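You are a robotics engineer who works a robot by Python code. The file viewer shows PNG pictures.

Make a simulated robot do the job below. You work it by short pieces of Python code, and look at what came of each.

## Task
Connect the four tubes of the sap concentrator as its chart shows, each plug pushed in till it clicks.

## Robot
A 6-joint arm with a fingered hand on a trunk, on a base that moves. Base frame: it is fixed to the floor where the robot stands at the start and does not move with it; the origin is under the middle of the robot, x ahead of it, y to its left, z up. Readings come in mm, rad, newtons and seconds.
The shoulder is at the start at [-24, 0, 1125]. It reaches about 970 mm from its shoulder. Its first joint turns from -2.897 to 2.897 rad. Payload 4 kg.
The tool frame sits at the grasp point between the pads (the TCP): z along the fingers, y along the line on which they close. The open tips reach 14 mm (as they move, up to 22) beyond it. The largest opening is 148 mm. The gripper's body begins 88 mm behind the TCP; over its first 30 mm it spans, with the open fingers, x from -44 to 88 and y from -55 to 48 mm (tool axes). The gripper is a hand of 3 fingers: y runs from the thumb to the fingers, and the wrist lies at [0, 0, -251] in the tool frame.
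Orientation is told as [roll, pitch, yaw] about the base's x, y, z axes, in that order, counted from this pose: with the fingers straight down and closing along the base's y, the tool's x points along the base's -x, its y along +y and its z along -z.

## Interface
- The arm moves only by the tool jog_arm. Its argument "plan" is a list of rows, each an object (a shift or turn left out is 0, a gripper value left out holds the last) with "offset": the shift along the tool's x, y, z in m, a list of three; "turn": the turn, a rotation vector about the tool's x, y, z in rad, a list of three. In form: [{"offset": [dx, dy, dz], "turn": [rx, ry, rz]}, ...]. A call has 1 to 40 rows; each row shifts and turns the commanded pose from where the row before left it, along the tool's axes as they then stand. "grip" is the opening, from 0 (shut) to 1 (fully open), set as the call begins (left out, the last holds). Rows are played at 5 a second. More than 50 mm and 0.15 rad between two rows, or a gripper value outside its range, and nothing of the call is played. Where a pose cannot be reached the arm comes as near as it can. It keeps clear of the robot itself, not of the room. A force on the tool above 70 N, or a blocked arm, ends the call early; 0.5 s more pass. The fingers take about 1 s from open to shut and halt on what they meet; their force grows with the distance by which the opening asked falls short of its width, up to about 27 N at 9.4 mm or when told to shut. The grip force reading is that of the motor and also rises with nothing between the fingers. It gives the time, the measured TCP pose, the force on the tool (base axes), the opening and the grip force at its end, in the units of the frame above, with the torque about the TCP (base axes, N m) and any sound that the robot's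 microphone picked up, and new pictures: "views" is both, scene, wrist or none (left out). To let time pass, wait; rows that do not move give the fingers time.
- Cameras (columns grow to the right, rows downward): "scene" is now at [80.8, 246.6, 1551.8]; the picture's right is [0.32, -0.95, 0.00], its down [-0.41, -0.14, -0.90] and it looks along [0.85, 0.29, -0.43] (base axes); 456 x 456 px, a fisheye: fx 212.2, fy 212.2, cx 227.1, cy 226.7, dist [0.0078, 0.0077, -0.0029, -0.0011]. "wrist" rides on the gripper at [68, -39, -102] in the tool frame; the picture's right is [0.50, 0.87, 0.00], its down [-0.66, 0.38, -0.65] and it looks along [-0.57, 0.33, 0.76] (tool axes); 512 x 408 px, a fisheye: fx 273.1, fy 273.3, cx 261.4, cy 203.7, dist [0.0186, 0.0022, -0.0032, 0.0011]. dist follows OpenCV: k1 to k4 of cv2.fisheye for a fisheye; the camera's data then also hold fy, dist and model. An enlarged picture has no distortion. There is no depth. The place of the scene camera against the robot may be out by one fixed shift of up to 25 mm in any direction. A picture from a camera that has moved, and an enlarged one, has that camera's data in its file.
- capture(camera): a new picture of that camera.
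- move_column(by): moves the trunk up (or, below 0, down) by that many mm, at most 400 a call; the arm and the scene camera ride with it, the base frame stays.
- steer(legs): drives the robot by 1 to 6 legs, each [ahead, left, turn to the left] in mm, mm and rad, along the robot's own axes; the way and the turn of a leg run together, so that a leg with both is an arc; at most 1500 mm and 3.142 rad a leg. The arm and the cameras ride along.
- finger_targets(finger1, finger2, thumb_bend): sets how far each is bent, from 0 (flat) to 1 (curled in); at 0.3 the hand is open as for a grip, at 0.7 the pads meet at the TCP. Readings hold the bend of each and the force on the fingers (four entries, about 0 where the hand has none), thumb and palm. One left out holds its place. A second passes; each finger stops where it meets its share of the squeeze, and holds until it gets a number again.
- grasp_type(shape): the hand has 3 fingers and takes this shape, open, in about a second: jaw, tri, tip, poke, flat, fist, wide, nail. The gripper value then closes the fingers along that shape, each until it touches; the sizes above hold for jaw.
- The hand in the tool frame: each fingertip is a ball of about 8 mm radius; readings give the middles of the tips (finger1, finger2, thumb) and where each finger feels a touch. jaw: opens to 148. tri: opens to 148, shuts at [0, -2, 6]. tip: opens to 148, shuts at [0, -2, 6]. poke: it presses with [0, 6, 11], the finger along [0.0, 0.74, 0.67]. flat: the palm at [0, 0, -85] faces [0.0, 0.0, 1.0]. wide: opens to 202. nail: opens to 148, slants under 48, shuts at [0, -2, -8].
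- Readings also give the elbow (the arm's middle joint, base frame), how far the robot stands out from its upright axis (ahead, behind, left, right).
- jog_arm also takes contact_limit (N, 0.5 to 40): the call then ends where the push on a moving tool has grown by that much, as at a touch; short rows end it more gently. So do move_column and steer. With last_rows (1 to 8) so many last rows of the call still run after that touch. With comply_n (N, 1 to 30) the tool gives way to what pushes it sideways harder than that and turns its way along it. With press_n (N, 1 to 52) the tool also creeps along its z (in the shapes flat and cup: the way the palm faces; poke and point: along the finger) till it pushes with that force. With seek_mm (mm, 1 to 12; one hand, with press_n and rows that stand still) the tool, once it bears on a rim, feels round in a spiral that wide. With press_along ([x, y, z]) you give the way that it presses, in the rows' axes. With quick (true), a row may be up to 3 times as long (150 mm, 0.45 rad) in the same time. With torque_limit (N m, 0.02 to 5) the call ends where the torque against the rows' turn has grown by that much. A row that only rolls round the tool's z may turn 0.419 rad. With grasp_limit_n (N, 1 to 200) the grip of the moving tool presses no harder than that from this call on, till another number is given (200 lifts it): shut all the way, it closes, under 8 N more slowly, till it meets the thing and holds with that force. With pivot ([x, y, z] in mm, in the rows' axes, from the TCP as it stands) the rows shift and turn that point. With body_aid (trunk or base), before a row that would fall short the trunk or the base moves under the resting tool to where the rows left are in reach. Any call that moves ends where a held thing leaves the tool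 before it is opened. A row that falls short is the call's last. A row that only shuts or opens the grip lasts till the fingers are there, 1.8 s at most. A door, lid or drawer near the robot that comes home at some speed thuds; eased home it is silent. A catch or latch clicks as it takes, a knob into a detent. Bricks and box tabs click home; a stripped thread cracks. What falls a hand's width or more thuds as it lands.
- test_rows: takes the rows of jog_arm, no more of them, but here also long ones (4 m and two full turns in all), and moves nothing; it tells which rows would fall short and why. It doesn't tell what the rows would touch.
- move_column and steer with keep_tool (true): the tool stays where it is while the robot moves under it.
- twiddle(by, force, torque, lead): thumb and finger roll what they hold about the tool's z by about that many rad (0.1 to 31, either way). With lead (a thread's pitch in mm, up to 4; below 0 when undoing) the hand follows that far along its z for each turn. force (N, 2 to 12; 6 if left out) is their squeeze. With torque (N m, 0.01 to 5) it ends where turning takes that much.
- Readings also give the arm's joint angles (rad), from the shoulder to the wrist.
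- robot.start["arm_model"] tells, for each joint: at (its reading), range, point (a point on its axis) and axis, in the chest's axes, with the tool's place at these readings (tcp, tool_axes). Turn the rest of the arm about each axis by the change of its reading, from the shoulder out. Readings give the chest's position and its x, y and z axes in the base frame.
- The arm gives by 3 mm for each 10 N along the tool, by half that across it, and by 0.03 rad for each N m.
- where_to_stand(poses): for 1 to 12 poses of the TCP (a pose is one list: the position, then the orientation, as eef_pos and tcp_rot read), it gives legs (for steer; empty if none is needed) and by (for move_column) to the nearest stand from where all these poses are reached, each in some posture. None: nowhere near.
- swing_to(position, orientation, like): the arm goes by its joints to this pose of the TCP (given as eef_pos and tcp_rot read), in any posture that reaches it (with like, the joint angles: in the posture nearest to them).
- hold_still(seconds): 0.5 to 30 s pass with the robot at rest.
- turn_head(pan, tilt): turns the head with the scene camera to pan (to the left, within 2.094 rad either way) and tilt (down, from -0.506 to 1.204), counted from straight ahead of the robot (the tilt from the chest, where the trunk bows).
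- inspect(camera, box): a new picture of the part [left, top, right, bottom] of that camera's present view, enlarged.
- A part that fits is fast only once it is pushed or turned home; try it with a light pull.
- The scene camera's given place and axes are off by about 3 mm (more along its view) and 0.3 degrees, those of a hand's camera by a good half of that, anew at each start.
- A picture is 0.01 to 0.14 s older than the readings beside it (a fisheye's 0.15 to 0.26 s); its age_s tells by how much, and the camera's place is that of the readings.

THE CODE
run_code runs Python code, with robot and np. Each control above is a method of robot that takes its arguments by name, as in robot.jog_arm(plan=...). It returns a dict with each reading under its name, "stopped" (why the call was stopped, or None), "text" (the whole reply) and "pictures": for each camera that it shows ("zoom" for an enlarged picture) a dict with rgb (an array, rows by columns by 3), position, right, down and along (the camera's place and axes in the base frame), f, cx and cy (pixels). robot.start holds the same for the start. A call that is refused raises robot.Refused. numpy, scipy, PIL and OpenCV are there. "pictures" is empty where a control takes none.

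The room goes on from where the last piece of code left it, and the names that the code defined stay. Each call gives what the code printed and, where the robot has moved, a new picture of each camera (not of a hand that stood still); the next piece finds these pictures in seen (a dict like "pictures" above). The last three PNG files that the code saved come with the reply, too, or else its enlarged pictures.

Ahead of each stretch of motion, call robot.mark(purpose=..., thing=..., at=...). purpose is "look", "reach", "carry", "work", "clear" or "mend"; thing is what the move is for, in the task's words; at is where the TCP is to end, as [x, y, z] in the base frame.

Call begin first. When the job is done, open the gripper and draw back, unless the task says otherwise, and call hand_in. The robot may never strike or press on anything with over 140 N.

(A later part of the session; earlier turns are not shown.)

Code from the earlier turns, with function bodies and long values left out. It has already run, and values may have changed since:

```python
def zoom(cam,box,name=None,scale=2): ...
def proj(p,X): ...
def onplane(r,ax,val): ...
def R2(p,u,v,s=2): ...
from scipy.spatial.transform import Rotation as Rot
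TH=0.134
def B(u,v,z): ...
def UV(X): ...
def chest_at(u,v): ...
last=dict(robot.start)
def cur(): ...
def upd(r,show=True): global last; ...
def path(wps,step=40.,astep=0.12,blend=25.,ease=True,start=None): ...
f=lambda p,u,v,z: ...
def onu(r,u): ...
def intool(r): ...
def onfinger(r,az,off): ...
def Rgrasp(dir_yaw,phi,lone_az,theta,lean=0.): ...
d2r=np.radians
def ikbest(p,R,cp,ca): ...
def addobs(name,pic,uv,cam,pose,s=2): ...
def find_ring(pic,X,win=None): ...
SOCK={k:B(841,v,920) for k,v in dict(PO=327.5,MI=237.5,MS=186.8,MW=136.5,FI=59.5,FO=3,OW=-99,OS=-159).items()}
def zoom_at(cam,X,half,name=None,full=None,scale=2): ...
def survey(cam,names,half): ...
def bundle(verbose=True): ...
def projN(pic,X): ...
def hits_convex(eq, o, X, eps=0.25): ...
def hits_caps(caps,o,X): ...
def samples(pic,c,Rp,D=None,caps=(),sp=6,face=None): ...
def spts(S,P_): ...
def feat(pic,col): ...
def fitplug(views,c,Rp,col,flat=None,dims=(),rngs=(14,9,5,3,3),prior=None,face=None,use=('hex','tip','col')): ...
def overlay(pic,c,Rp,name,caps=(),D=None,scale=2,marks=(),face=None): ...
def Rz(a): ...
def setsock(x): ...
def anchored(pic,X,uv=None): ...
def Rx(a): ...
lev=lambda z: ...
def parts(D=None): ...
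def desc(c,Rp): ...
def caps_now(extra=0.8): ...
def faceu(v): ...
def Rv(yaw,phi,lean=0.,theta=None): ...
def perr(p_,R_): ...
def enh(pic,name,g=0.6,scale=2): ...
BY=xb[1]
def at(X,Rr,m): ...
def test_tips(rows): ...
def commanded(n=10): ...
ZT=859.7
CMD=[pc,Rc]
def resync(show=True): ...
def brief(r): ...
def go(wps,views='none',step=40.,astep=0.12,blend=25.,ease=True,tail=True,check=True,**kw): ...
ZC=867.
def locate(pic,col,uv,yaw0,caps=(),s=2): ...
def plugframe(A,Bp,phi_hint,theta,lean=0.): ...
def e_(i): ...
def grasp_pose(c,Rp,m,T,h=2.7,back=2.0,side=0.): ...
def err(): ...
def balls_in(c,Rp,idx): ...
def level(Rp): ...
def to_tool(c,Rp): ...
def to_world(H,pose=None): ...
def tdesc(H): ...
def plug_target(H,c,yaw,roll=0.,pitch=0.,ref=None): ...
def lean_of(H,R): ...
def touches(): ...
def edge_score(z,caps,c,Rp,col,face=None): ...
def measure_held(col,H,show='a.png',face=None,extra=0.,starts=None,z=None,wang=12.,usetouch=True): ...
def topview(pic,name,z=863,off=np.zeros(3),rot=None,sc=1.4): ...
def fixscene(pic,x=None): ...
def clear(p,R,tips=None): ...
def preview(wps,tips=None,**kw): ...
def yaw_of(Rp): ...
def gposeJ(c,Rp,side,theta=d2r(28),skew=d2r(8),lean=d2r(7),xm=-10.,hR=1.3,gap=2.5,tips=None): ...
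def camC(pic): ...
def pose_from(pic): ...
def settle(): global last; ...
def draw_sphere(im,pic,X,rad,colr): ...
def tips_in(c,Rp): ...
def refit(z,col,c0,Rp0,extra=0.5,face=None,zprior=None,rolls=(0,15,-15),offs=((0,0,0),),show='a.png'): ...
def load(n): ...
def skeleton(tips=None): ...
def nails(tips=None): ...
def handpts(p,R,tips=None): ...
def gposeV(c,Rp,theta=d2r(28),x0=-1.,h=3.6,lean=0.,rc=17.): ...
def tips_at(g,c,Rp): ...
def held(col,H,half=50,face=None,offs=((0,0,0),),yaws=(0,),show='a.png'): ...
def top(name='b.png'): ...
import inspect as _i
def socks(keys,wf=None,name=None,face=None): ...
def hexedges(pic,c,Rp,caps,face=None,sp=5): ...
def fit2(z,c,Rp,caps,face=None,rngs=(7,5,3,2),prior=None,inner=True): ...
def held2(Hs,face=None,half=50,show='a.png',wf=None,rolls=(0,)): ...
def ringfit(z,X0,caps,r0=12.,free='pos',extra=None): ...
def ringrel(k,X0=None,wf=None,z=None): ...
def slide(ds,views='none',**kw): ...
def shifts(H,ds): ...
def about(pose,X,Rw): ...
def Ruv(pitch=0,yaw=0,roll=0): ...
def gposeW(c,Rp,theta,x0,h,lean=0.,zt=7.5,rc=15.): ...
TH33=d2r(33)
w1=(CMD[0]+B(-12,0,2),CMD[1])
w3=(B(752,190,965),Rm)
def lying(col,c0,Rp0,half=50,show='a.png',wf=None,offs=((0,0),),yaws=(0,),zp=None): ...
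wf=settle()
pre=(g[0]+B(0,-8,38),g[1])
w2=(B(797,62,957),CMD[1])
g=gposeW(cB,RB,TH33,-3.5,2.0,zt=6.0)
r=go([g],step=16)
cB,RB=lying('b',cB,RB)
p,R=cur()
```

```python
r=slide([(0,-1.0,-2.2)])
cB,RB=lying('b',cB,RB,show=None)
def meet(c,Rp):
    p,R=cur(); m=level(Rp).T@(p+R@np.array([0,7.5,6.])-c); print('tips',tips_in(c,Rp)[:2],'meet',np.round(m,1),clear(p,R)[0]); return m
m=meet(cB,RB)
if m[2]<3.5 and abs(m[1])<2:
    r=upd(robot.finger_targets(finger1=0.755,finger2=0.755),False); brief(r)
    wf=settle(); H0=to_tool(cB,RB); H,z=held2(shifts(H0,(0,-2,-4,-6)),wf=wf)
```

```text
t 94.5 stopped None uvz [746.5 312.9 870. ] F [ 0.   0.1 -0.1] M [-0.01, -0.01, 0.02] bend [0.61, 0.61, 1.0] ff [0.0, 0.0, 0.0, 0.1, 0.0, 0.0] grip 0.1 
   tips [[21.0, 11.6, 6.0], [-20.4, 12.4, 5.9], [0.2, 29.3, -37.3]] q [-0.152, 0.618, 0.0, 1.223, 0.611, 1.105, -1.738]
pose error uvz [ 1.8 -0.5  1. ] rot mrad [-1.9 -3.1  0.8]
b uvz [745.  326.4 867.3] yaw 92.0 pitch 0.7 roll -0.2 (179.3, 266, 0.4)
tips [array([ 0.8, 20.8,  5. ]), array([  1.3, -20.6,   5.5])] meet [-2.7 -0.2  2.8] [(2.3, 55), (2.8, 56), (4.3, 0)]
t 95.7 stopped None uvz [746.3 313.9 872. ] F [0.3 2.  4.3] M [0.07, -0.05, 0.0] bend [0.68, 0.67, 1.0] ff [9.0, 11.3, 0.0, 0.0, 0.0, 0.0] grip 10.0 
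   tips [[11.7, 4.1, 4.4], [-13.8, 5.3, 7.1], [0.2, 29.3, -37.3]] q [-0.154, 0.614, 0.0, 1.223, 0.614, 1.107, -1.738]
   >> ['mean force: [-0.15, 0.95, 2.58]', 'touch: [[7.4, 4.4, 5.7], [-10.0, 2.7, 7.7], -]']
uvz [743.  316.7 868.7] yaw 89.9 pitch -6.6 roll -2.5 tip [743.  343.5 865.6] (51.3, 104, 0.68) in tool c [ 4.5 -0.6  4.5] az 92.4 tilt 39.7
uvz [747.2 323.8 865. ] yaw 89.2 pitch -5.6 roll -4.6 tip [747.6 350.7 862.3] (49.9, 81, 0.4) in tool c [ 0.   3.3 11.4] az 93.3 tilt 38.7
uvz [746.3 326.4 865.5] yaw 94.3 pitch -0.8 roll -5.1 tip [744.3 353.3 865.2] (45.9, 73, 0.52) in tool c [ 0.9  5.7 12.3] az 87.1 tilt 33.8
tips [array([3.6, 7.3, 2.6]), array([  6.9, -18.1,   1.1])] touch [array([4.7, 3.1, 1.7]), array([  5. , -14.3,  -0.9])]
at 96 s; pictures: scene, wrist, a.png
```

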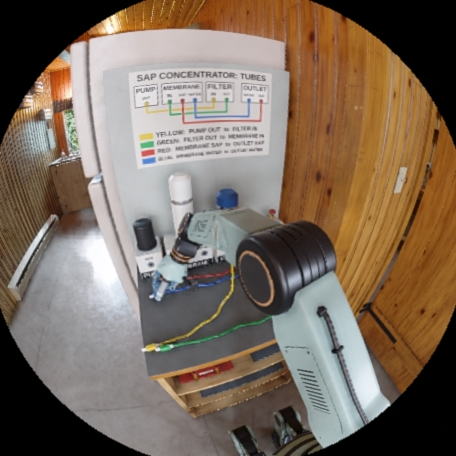

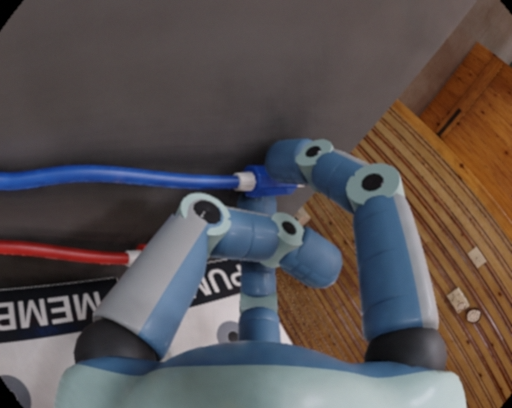

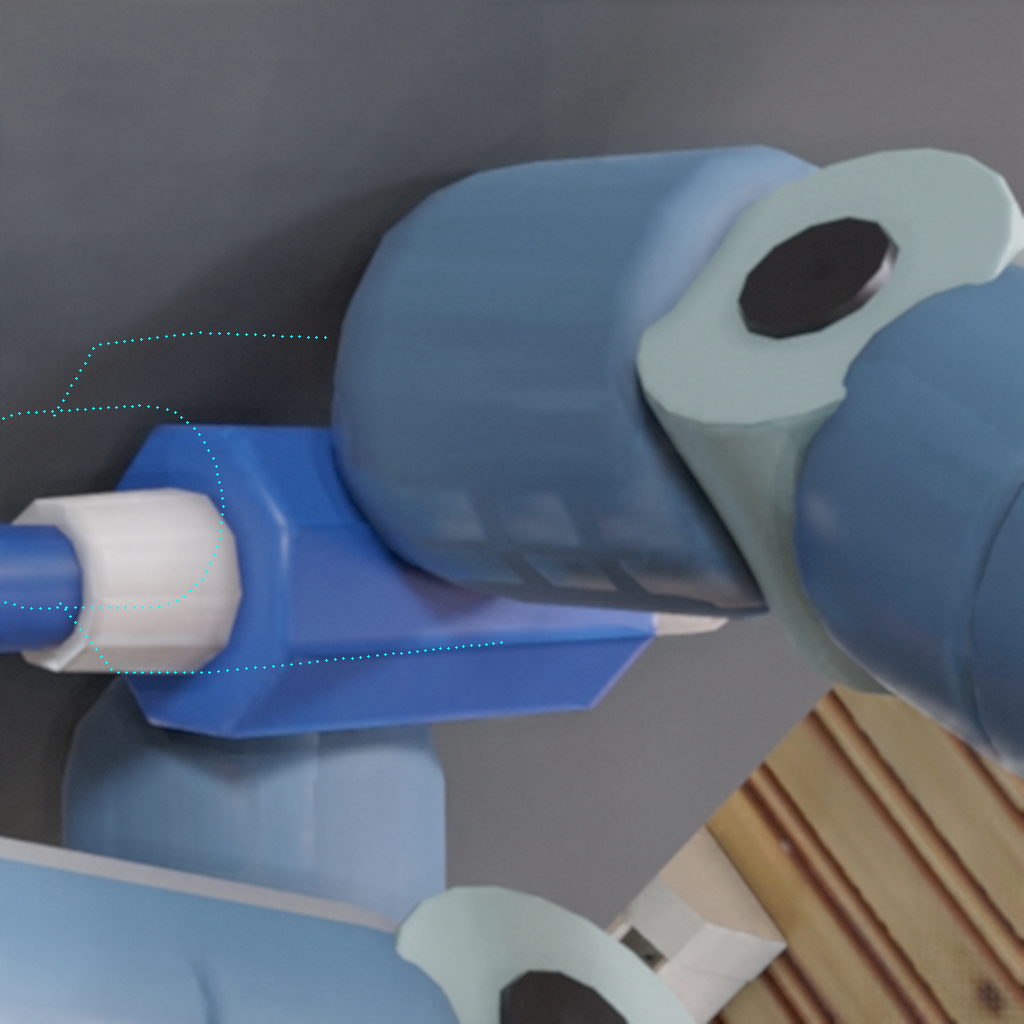

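```python
def held3(H0,col,face=None,half=50,show='a.png',wf=None,ax=(0,-3,3),lat=(0,),up=(0,2),yaws=(0,),pits=(0,),rolls=(0,),z=None,nbest=2):
    wf=wf or settle(); c,Rp=to_world(H0); z=z or zoom_at('wrist',c+2*Rp[:,0],half,None,wf); caps=caps_now(0.5); out=[]; W=level(Rp)
    for a in ax:
     for l in lat:
      for u_ in up:
       for dy in yaws:
        for dp in pits:
         for ro in rolls:
          cs=c+W@np.array([a,l,u_],float); R0=Rz(d2r(dy))@Rot.from_rotvec(-W[:,1]*d2r(dp)).as_matrix()@Rp@Rx(d2r(ro)); a_=R0[:,0]
          try:
            pr=lambda c,R:list((c-cs)*0.15)+list(np.cross(R[:,0],a_)*4)
            c2,Rp2,D,q=fitplug([(z,caps)],cs,R0,col,rngs=(20,11,6),prior=pr,face=face)
            c2,Rp2,q=fit2(z,c2,Rp2,caps,face); out.append((q[0],c2,Rp2,q))
          except Exception as e: pass
    try: c2,Rp2,q=fit2(z,c,Rp,caps,face); out.append((q[0],c2,Rp2,q))
    except Exception as e: pass
    out.sort(key=lambda x:-x[0])
    for sc,c2,Rp2,q in out[:nbest]: print(desc(c2,Rp2),'tip',np.round(UV(c2+27*Rp2[:,0]),1),q,tdesc(to_tool(c2,Rp2)))
    sc,c2,Rp2,q=out[0]; p,R=cur()
    print('tips',tips_in(c2,Rp2)[:2],'touch',[np.round(level(Rp2).T@(p+R@np.array(x)-c2),1) for x in touches() if x is not None])
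    if show:
        zz=dict(z); zz['rgb']=(255*(z['rgb']/255.)**0.7).astype(np.uint8); overlay(zz,c2,Rp2,show,caps=caps,face=face)
    return to_tool(c2,Rp2),z
import time; t0=time.time()
H,z=held3(H0,'b',ax=(-1,-4),lat=(0,-2),up=(0,2.5),pits=(0,-6)); print(time.time()-t0)
```

```text
uvz [748.5 325.1 867.7] yaw 96.3 pitch 0.9 roll 3.2 tip [745.5 352.  868.2] (159.5, 187, 0.31) in tool c [-1.3  5.8  9.8] az 84.7 tilt 32.0
uvz [748.5 325.1 867.7] yaw 96.3 pitch 0.9 roll 3.2 tip [745.5 352.  868.2] (159.1, 187, 0.31) in tool c [-1.3  5.8  9.8] az 84.7 tilt 32.0
tips [array([-3.4, 13.3,  3.6]), array([ -2.9, -12.3,   2. ])] touch [array([-2.7,  9. ,  2.6]), array([-4.4, -8.4,  0.1])]
22.332908153533936
at 96 s; pictures: a.png
```

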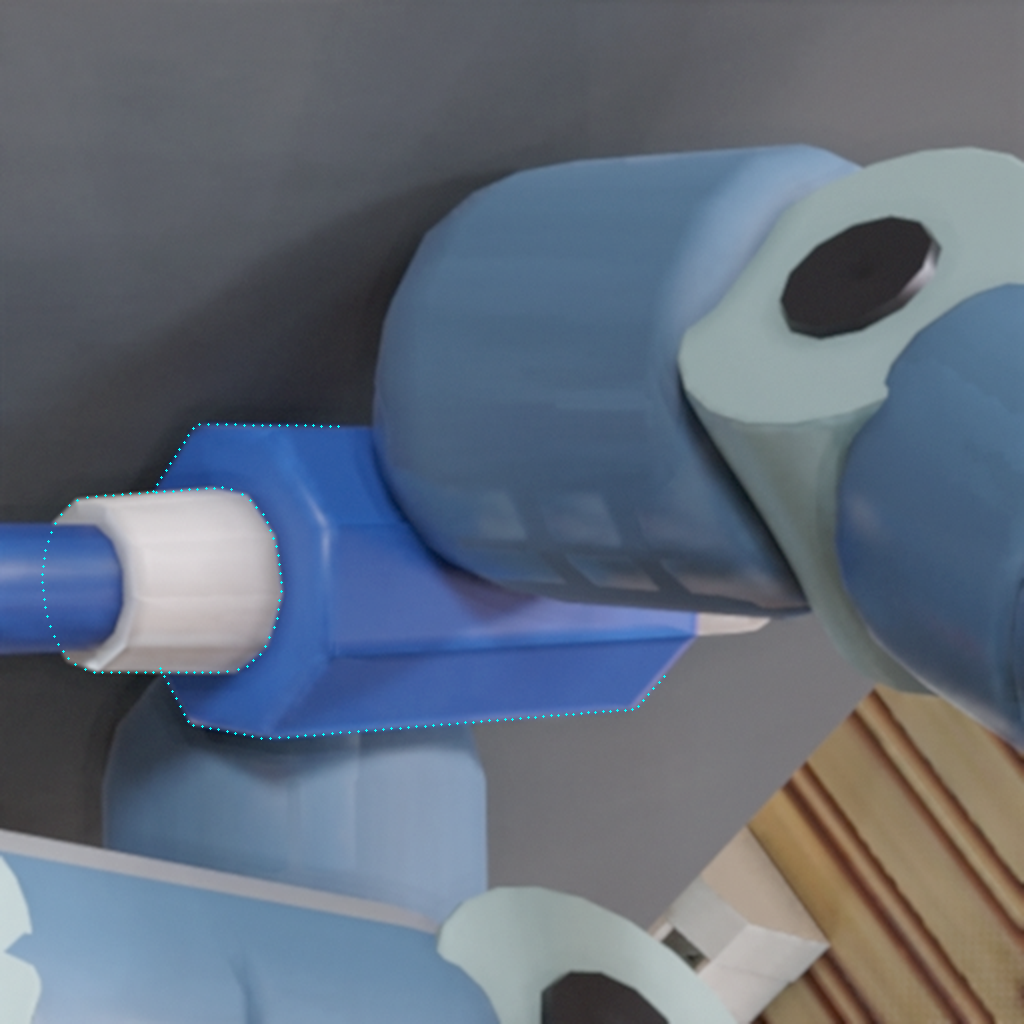

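```python
robot.mark(purpose='carry',thing='blue plug to MEMBRANE WATER',at=[float(x) for x in plug_target(H,SOCK['MW']-B(13,0,0),0.)[0]])
print(np.degrees(lean_of(H,CMD[1])))
w1=(CMD[0]+B(0,0,14),CMD[1]); w2=plug_target(H,B(760,312,900),d2r(62)); w3=plug_target(H,B(778,262,917),d2r(22))
preview([w1,w2,w3],step=22,astep=0.1,blend=10)
r=go([w1,w2,w3],step=22,astep=0.1,blend=10)
H,z=held3(H,'b',ax=(0,-2),up=(0,),yaws=(0,6),face=841)
_=top()
```

```text
-2.8938859052169286
16 rows; table (5.5, 56) box (40.6, 10) wall [371.6, 370.7, 370.4] (370.4, 52) | end ([(48.0, 56), (50.4, 6), (50.9, 55)], [(49.2, 7), (49.7, 8), (50.6, 6)], [(405.1, 52)])
every row is in reach
t 99.4 stopped None uvz [768.5 260.2 923.7] F [ 0.8 -0.   0.5] M [0.02, -0.04, 0.03] bend [0.69, 0.67, 1.0] ff [8.3, 8.2, 0.1, 0.0, 0.0, 0.0] grip 8.4 
   tips [[13.0, 2.0, 4.5], [-15.3, 4.5, 6.1], [0.5, 29.3, -38.2]] q [-0.258, 0.305, 0.0, 1.623, 0.051, 0.459, -0.091]
   >> ['touch: [[5.8, 2.0, 5.1], [-8.9, 3.1, 5.9], -]']
pose error uvz [0.5 0.2 1.4] rot mrad [-3.4  0.1 -2.4]
uvz [776.3 263.7 916.2] yaw 25.8 pitch 0.0 roll 7.6 tip [800.6 275.5 916.2] (145.5, 211, 0.43) in tool c [-1.7  3.3  9.2] az 80.2 tilt 32.0
uvz [776.3 263.7 916.2] yaw 25.8 pitch 0.0 roll 7.6 tip [800.6 275.5 916.2] (145.5, 211, 0.43) in tool c [-1.7  3.3  9.2] az 80.2 tilt 32.0
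tips [array([-1.4, 14.8,  4. ]), array([ -2.6, -13.5,   2.6])] touch [array([-2.2,  7.7,  3.2]), array([-2.9, -7. ,  2.3])]
at 100 s; pictures: scene, wrist, a.png, b.png
```

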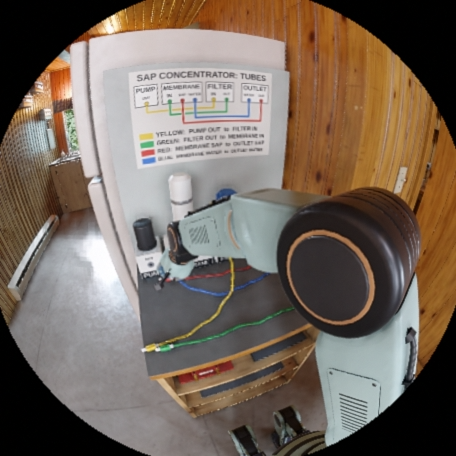

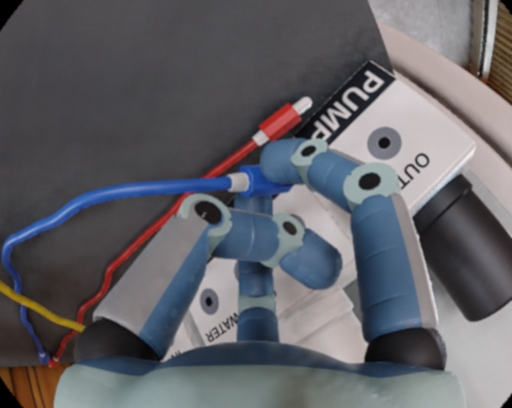

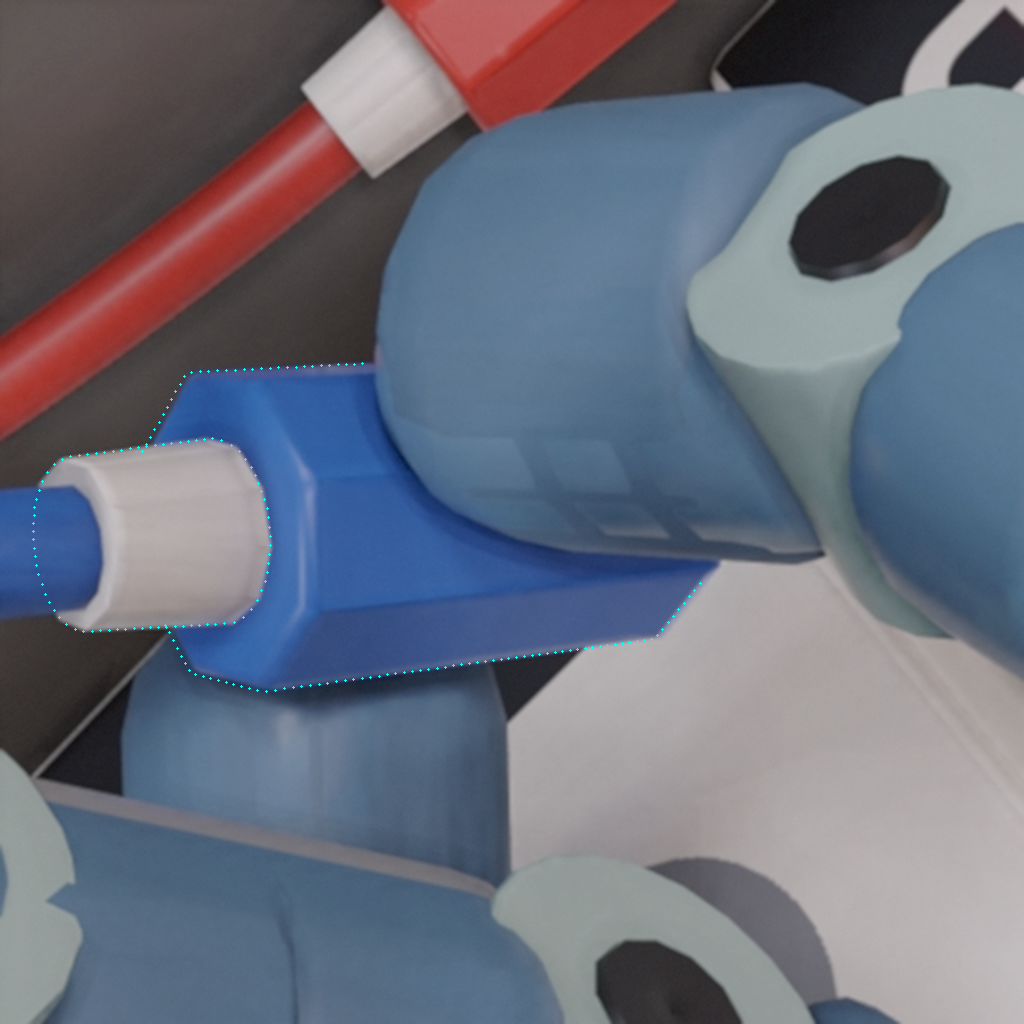

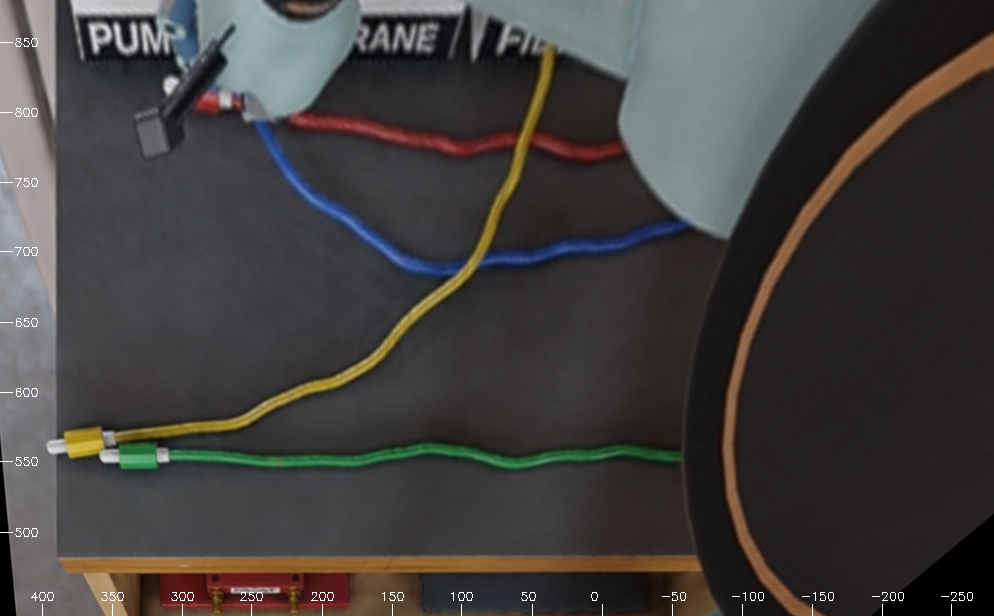

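```python
wf=settle(); zz=zoom('wrist',[0,270,130,400],'c.png')
def wtop(name='b.png'): return topview(settle(),name)
_=wtop()
```

```text
at 100 s; pictures: c.png, b.png
```

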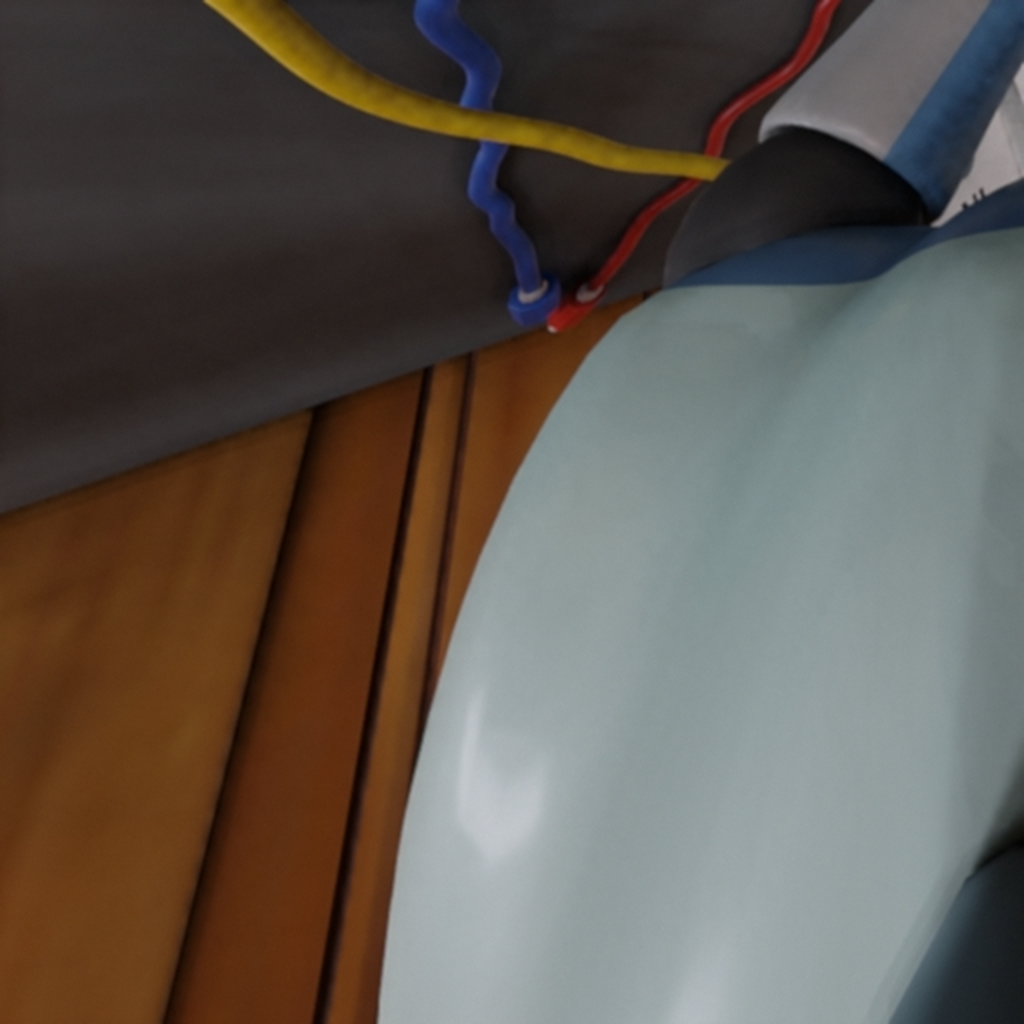

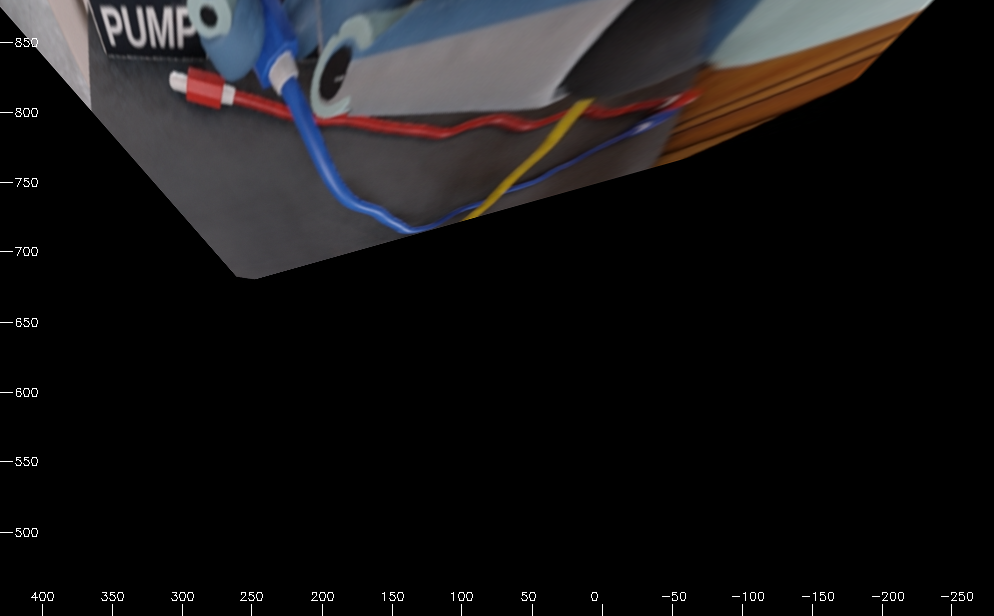

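```python
for n,q in(('blue',(535,303)),('red',(572,310)),('edge',(430,368))): print(n,np.round(UV(onplane(R2(zz,*q),2,ZC if n!='edge' else ZT)),1))
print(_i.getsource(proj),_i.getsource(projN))
```

```text
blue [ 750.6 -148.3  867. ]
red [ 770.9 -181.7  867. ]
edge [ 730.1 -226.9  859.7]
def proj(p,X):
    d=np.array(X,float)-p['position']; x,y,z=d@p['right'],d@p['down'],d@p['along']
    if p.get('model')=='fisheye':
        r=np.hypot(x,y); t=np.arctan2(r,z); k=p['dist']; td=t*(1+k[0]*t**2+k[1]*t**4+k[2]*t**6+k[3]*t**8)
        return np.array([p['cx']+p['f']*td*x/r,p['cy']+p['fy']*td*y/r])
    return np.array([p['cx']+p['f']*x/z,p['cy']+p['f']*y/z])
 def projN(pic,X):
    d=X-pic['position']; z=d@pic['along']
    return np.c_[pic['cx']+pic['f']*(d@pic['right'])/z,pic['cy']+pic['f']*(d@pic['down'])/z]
at 100 s; pictures: none, as the robot has not moved
```

```python
w=plug_target(H,B(790,195,919),d2r(0))
preview([w],step=22,astep=0.1)
r=go([w],step=22,astep=0.1)
H,z=held3(H,'b',ax=(0,),up=(0,),yaws=(0,4),face=841)
_=top()
zz=zoom('wrist',[0,240,170,408],'c.png')
```

```text
7 rows; table (48.5, 56) box (40.7, 1) wall [403.6, 401.0, 398.7] (392.2, 52) | end ([(50.6, 56), (53.0, 6), (53.1, 55)], [(40.7, 1), (41.2, 2), (42.2, 0)], [(392.2, 52)])
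every row is in reach
t 101.4 stopped None uvz [782.3 196.7 924.7] F [-0.6 -1.6 -0.1] M [0.01, -0.01, 0.05] bend [0.69, 0.67, 1.0] ff [8.2, 8.2, 0.0, 0.1, 0.1, 0.0] grip 8.3 
   tips [[13.0, 2.0, 4.5], [-15.3, 4.5, 6.1], [0.5, 29.3, -38.2]] q [-0.23, 0.307, 0.0, 1.614, -0.349, 0.49, 0.649]
   >> ['touch: [[5.3, 2.9, 4.9], [-9.6, 2.8, 6.0], -]']
pose error uvz [-0.3 -0.5 -0.5] rot mrad [-3.2 -2.9 -2.3]
uvz [793.3 196.3 917.7] yaw 0.4 pitch 2.1 roll 11.4 tip [820.3 196.5 918.7] (142.7, 212, 0.53) in tool c [-2.1  3.6 10.2] az 79.5 tilt 30.2
uvz [793.2 196.4 917.8] yaw 0.3 pitch 2.0 roll 11.2 tip [820.2 196.5 918.7] (141.7, 215, 0.54) in tool c [-2.1  3.5 10. ] az 79.7 tilt 30.3
tips [array([-2. , 15.2,  5.3]), array([ -3.4, -13.1,   2.7])] touch [array([-2.2,  7.4,  4.8]), array([-4. , -7.2,  2.4])]
at 101 s; pictures: scene, wrist, a.png, b.png, c.png
```

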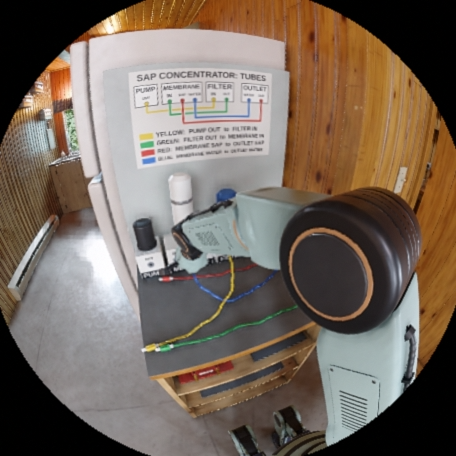

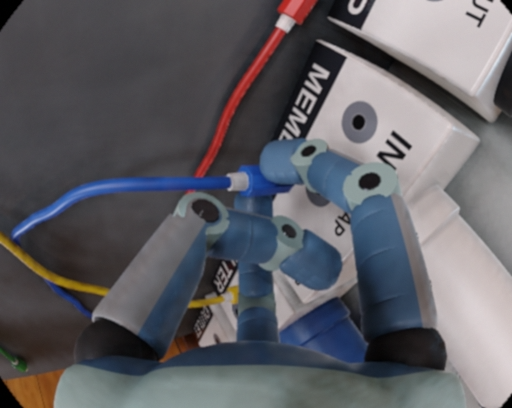

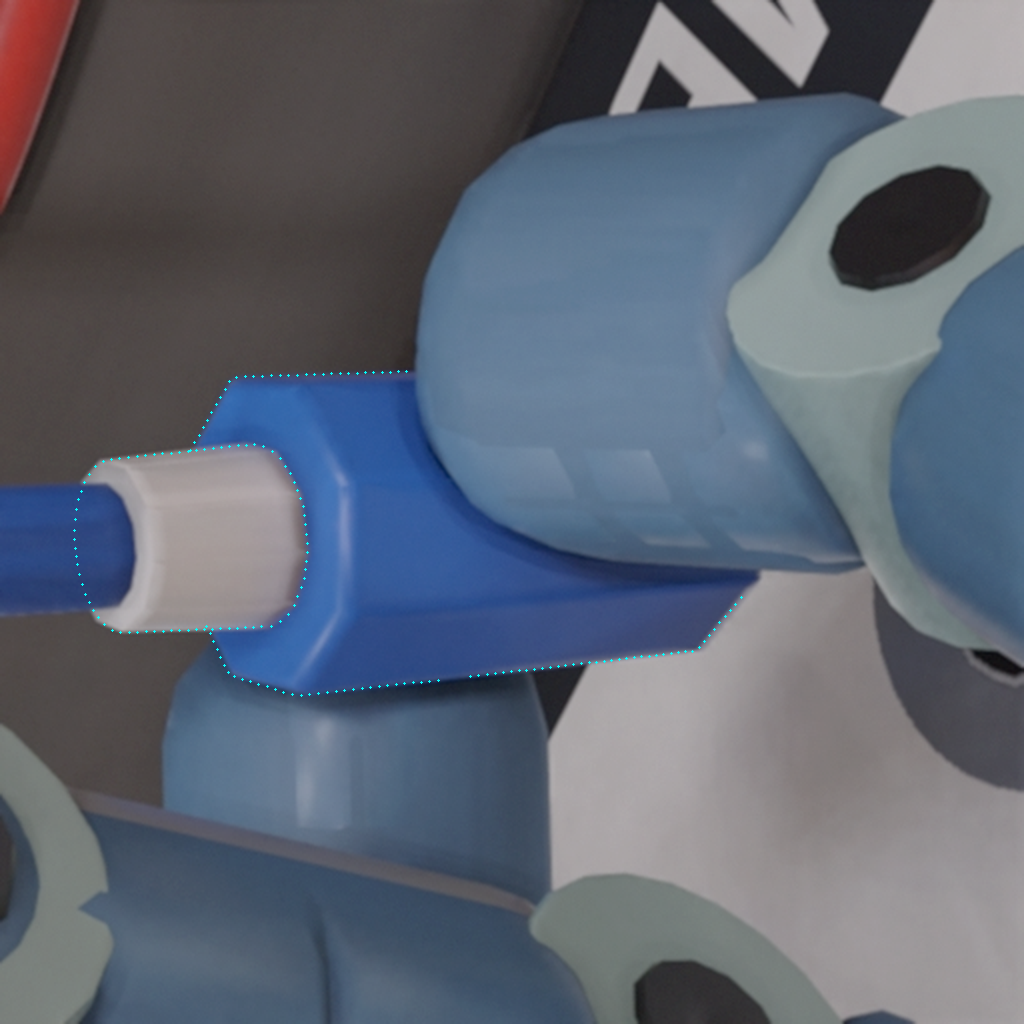

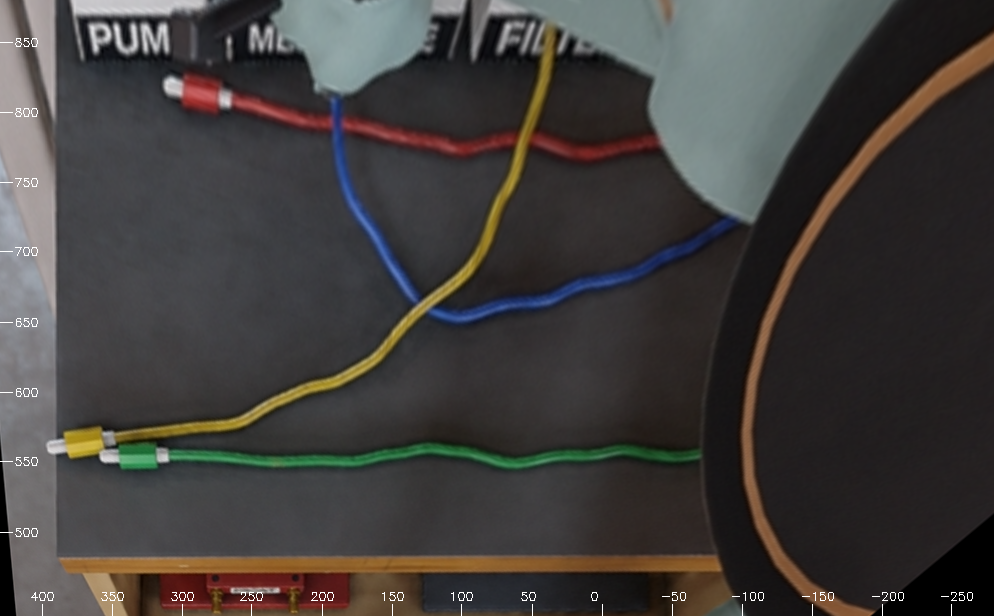

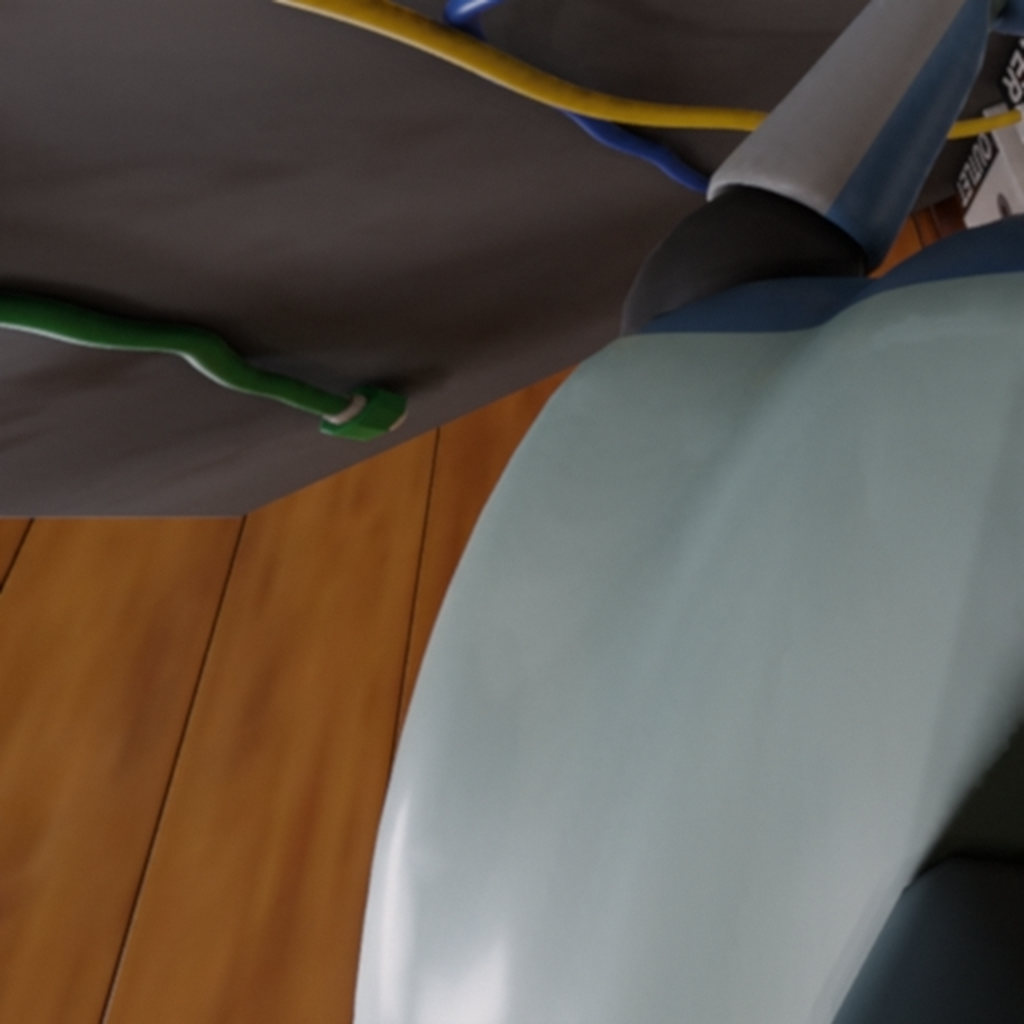

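```python
w0=plug_target(H,B(797,146,919.3),BY); w=plug_target(H,B(804,136,919.3),BY)
preview([w0,w],step=20,blend=8)
r=go([w0,w],step=20,blend=8)
wf=settle(); H,z=held3(H,'b',ax=(0,),up=(0,),yaws=(0,4),face=841,wf=wf)
for k in('MW','MS'): ringrel(k,SOCK[k]+B(1,0,1),wf)
_=top()
```

```text
5 rows; table (50.8, 56) box (26.8, 1) wall [383.0, 366.1, 349.4] (333.1, 52) | end ([(51.6, 56), (54.1, 6), (54.3, 55)], [(26.8, 1), (27.3, 2), (28.9, 0)], [(333.1, 52)])
every row is in reach
t 102.8 stopped None uvz [795.8 139.5 927.6] F [0.1 0.2 0.1] M [0.0, -0.02, 0.02] bend [0.69, 0.67, 1.0] ff [8.3, 8.0, 0.0, 0.1, 0.1, 0.0] grip 7.7 
   tips [[13.0, 2.0, 4.5], [-15.3, 4.5, 6.1], [0.5, 29.3, -38.2]] q [-0.105, 0.326, 0.0, 1.552, -0.127, 0.539, 0.365]
   >> ['touch: [[5.8, 2.7, 4.9], [-8.8, 3.3, 6.3], -]']
pose error uvz [-0.4  0.8  1.1] rot mrad [-0.2  1.5  1.3]
uvz [805.8 137.5 920. ] yaw -0.1 pitch 1.0 roll 12.2 tip [832.8 137.4 920.5] (149.2, 207, 0.44) in tool c [-2.2  3.8 10.3] az 80.0 tilt 29.1
uvz [805.8 137.5 920. ] yaw -0.1 pitch 1.0 roll 12.2 tip [832.8 137.4 920.5] (149.2, 207, 0.44) in tool c [-2.2  3.8 10.3] az 80.0 tilt 29.1
tips [array([-2.2, 15.3,  5.6]), array([ -3.5, -13. ,   2.8])] touch [array([-2.4,  8.1,  4.9]), array([-3.4, -6.4,  2.7])]
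MW [841.2 134.5 919.9] (26, 0.18)
MS [841.4 184.2 919.6] (121, 0.2)
at 103 s; pictures: scene, wrist, a.png, b.png
```

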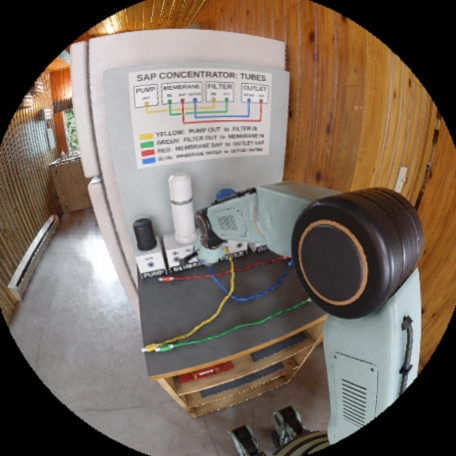

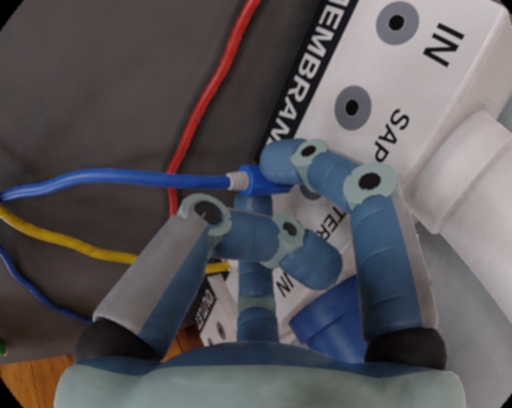

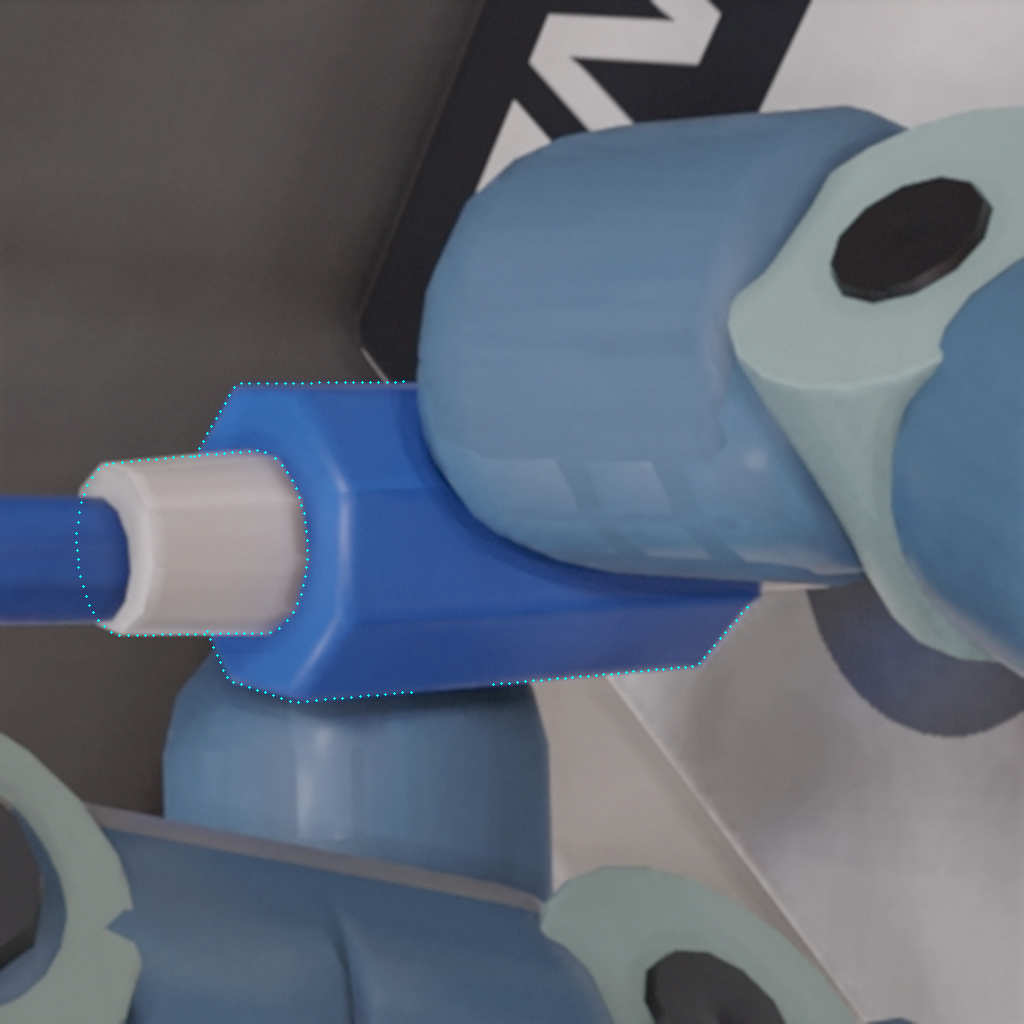

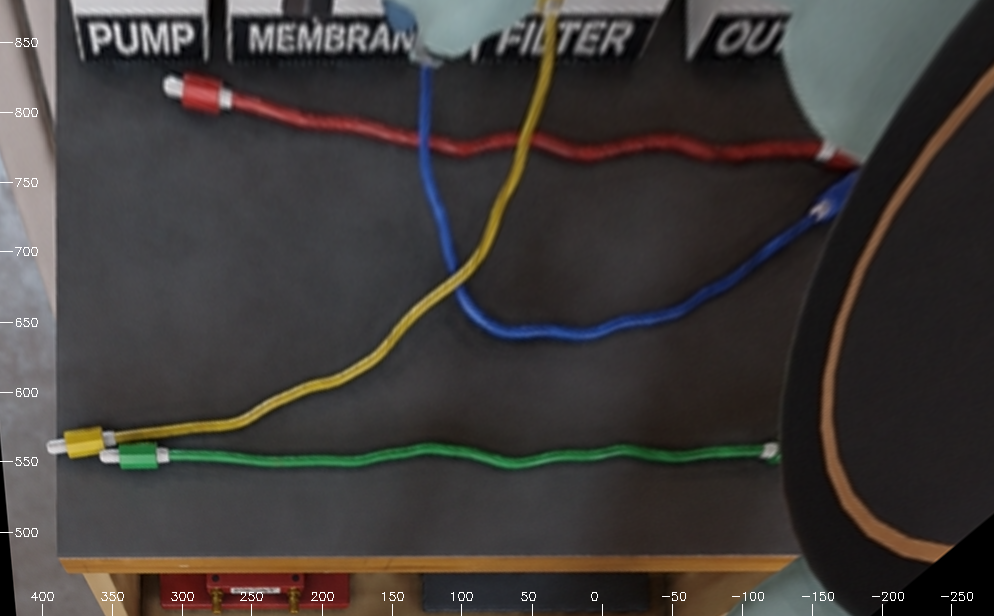

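```python
robot.mark(purpose='work',thing='push blue plug into MEMBRANE WATER',at=[float(x) for x in CMD[0]+B(23,-3,0)])
r=slide([(2,-2.0,-0.4),(2.5,-1.0,-0.2),(3,0,0),(3,0,0),(3,0,0),(3,0,0)],contact_limit=5)
wf=settle(); H,z=held3(H,'b',ax=(0,-2),up=(0,),face=841,wf=wf)
for k in('MW','MS'): ringrel(k,SOCK[k]+B(1,-1,1),wf)
print(clear(*cur()))
```

```text
t 104.4 stopped None uvz [811.  135.7 926.3] F [-3.7  0.3  0. ] M [-0.02, 0.0, 0.03] bend [0.7, 0.67, 1.0] ff [8.4, 8.2, 0.0, 0.1, 0.0, 0.0] grip 7.9 
   tips [[10.4, -0.3, 3.5], [-14.3, 2.7, 6.3], [0.5, 29.3, -38.2]] q [-0.094, 0.365, 0.0, 1.491, -0.112, 0.562, 0.342]
   >> ['touch: [[5.8, 1.7, 5.0], [-8.7, 1.0, 6.3], -]']
pose error uvz [-1.7 -0.   0.4] rot mrad [-0.6  5.6  2.7]
uvz [818.4 135.3 919.2] yaw 2.2 pitch 0.2 roll 10.2 tip [845.4 136.3 919.2] (128.4, 190, 0.45) in tool c [-1.5  2.2  8.8] az 77.4 tilt 30.0
uvz [818.4 135.3 919.2] yaw 2.2 pitch 0.2 roll 10.2 tip [845.4 136.3 919.2] (128.4, 190, 0.46) in tool c [-1.5  2.2  8.8] az 77.4 tilt 30.0
tips [array([-2.5, 12.2,  4.4]), array([ -3.3, -12.6,   1.2])] touch [array([-1. ,  7.3,  3.7]), array([-3.6, -6.8,  0.9])]
MW [841.8 135.6 918.9] (26, 0.17)
MS [841.5 185.6 918.9] (120, 0.25)
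([(49.9, 56), (52.4, 6), (53.1, 55)], [(11.8, 1), (12.3, 2), (14.9, 12)], [(331.4, 52)])
at 104 s; pictures: scene, wrist, a.png
```

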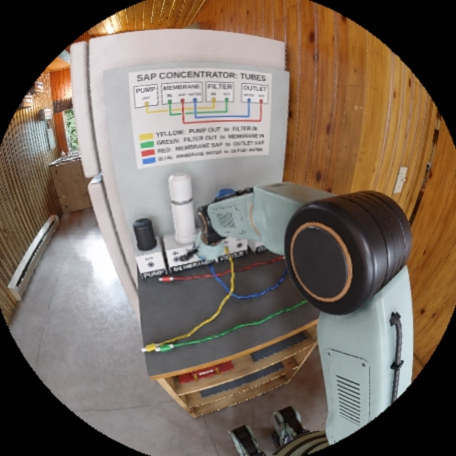

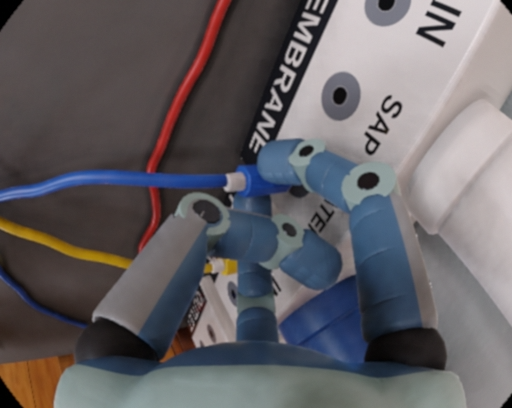

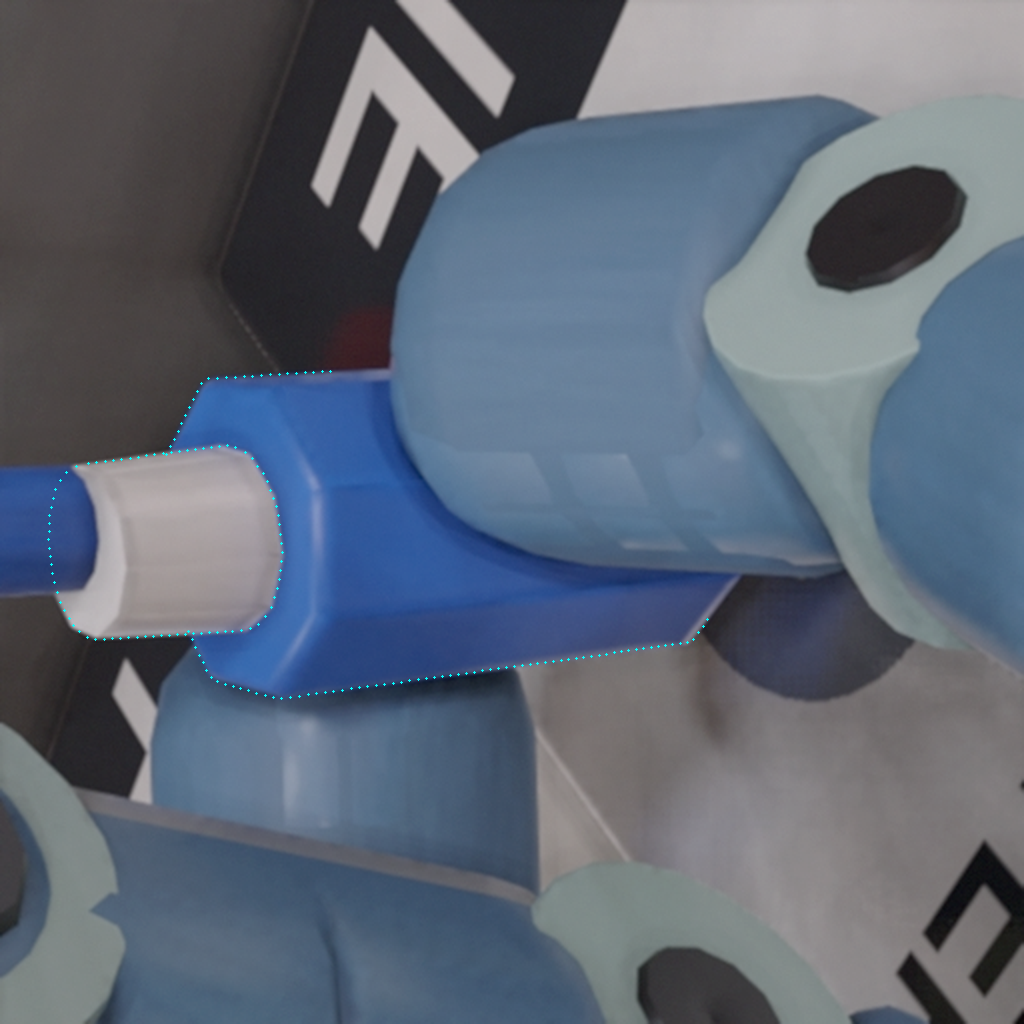

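```python
r=upd(robot.finger_targets(finger1=0.795,finger2=0.785),False); brief(r)
def pushhome(d1,d2,d3,pitch,yaw,roll=0,lim=23,dz=0.,dv=0.):
    p,R=cur(); tp=np.array(last['fingertips']); m=CMD[0]+R@((tp[0]+tp[1])/2)
    a=(CMD[0]+B(d1,dv/2,dz/2),CMD[1]); b_=about((CMD[0]+B(d1+d2,dv,dz),CMD[1]),m+B(d1+d2-3,dv,dz),Ruv(d2r(pitch),d2r(yaw),d2r(roll))); c_=(b_[0]+B(d3,0,0),b_[1])
    print('end clearance',clear(c_[0]-B(6,0,0),c_[1])[1])
    return go([a,b_,c_],step=2.6,astep=0.04,blend=1,ease=False,tail=False,contact_limit=lim)
r=pushhome(7,7,13,5,5,dz=-0.3)
wf=settle(); xs=ringrel('MS',SOCK['MS']+B(1,-1,1),wf)
H,z=held3(to_tool(xs+B(-13,-50.2,0),Rz(TH)@Rx(d2r(10))),'b',ax=(0,-3),up=(0,),face=841,wf=wf)
```

```text
t 105.4 stopped None uvz [811.2 136.7 925.2] F [-0.9  0.2 -0.6] M [-0.01, -0.03, 0.04] bend [0.71, 0.67, 1.0] ff [11.7, 11.1, 0.0, 0.0, 0.1, 0.1] grip 11.6 
   tips [[11.6, -1.1, 2.7], [-15.7, 1.5, 4.6], [0.4, 29.3, -38.2]] q [-0.094, 0.365, 0.0, 1.491, -0.112, 0.56, 0.342]
   >> ['mean force: [-1.23, 0.12, 0.19]', 'touch: [[6.4, 0.0, 5.9], [-10.0, 0.7, 5.0], -]']
end clearance [(-5.0, 6), (-4.9, 1), (-4.4, 2)]
t 108.0 stopped None uvz [835.  135.8 927.2] F [-17.    0.8   1.8] M [0.02, 0.08, 0.01] bend [0.74, 0.7, 1.0] ff [17.3, 13.6, 0.1, 0.0, 0.0, 0.1] grip 16.0 
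   tips [[8.4, -10.5, -2.1], [-15.7, -5.6, 2.4], [0.4, 29.3, -38.2]] q [-0.072, 0.394, 0.0, 1.471, -0.007, 0.468, 0.164]
   >> ['touch: [[5.6, -8.7, 1.9], [-10.5, -7.2, 2.9], -]', 'heard: snap']
pose error uvz [-4.2 -0.   1.5] rot mrad [-2.8 10.3 -4.5]
MS [840.9 183.9 919.2] (119, 0.24)
uvz [828.7 133.5 918.5] yaw 1.6 pitch 2.3 roll 15.7 tip [855.7 134.2 919.6] (135.0, 216, 0.47) in tool c [-3.8 -9.5  3. ] az 83.7 tilt 32.3
uvz [828.7 133.5 918.5] yaw 1.7 pitch 2.4 roll 15.7 tip [855.6 134.3 919.7] (131.3, 215, 0.48) in tool c [-3.8 -9.5  3. ] az 83.6 tilt 32.2
tips [array([-2.6, 12. ,  4.9]), array([  1.8, -12.3,   1.5])] touch [array([0.9, 9.2, 2.3]), array([ 1.3, -7. ,  0.7])]
at 108 s; pictures: scene, wrist, a.png
```

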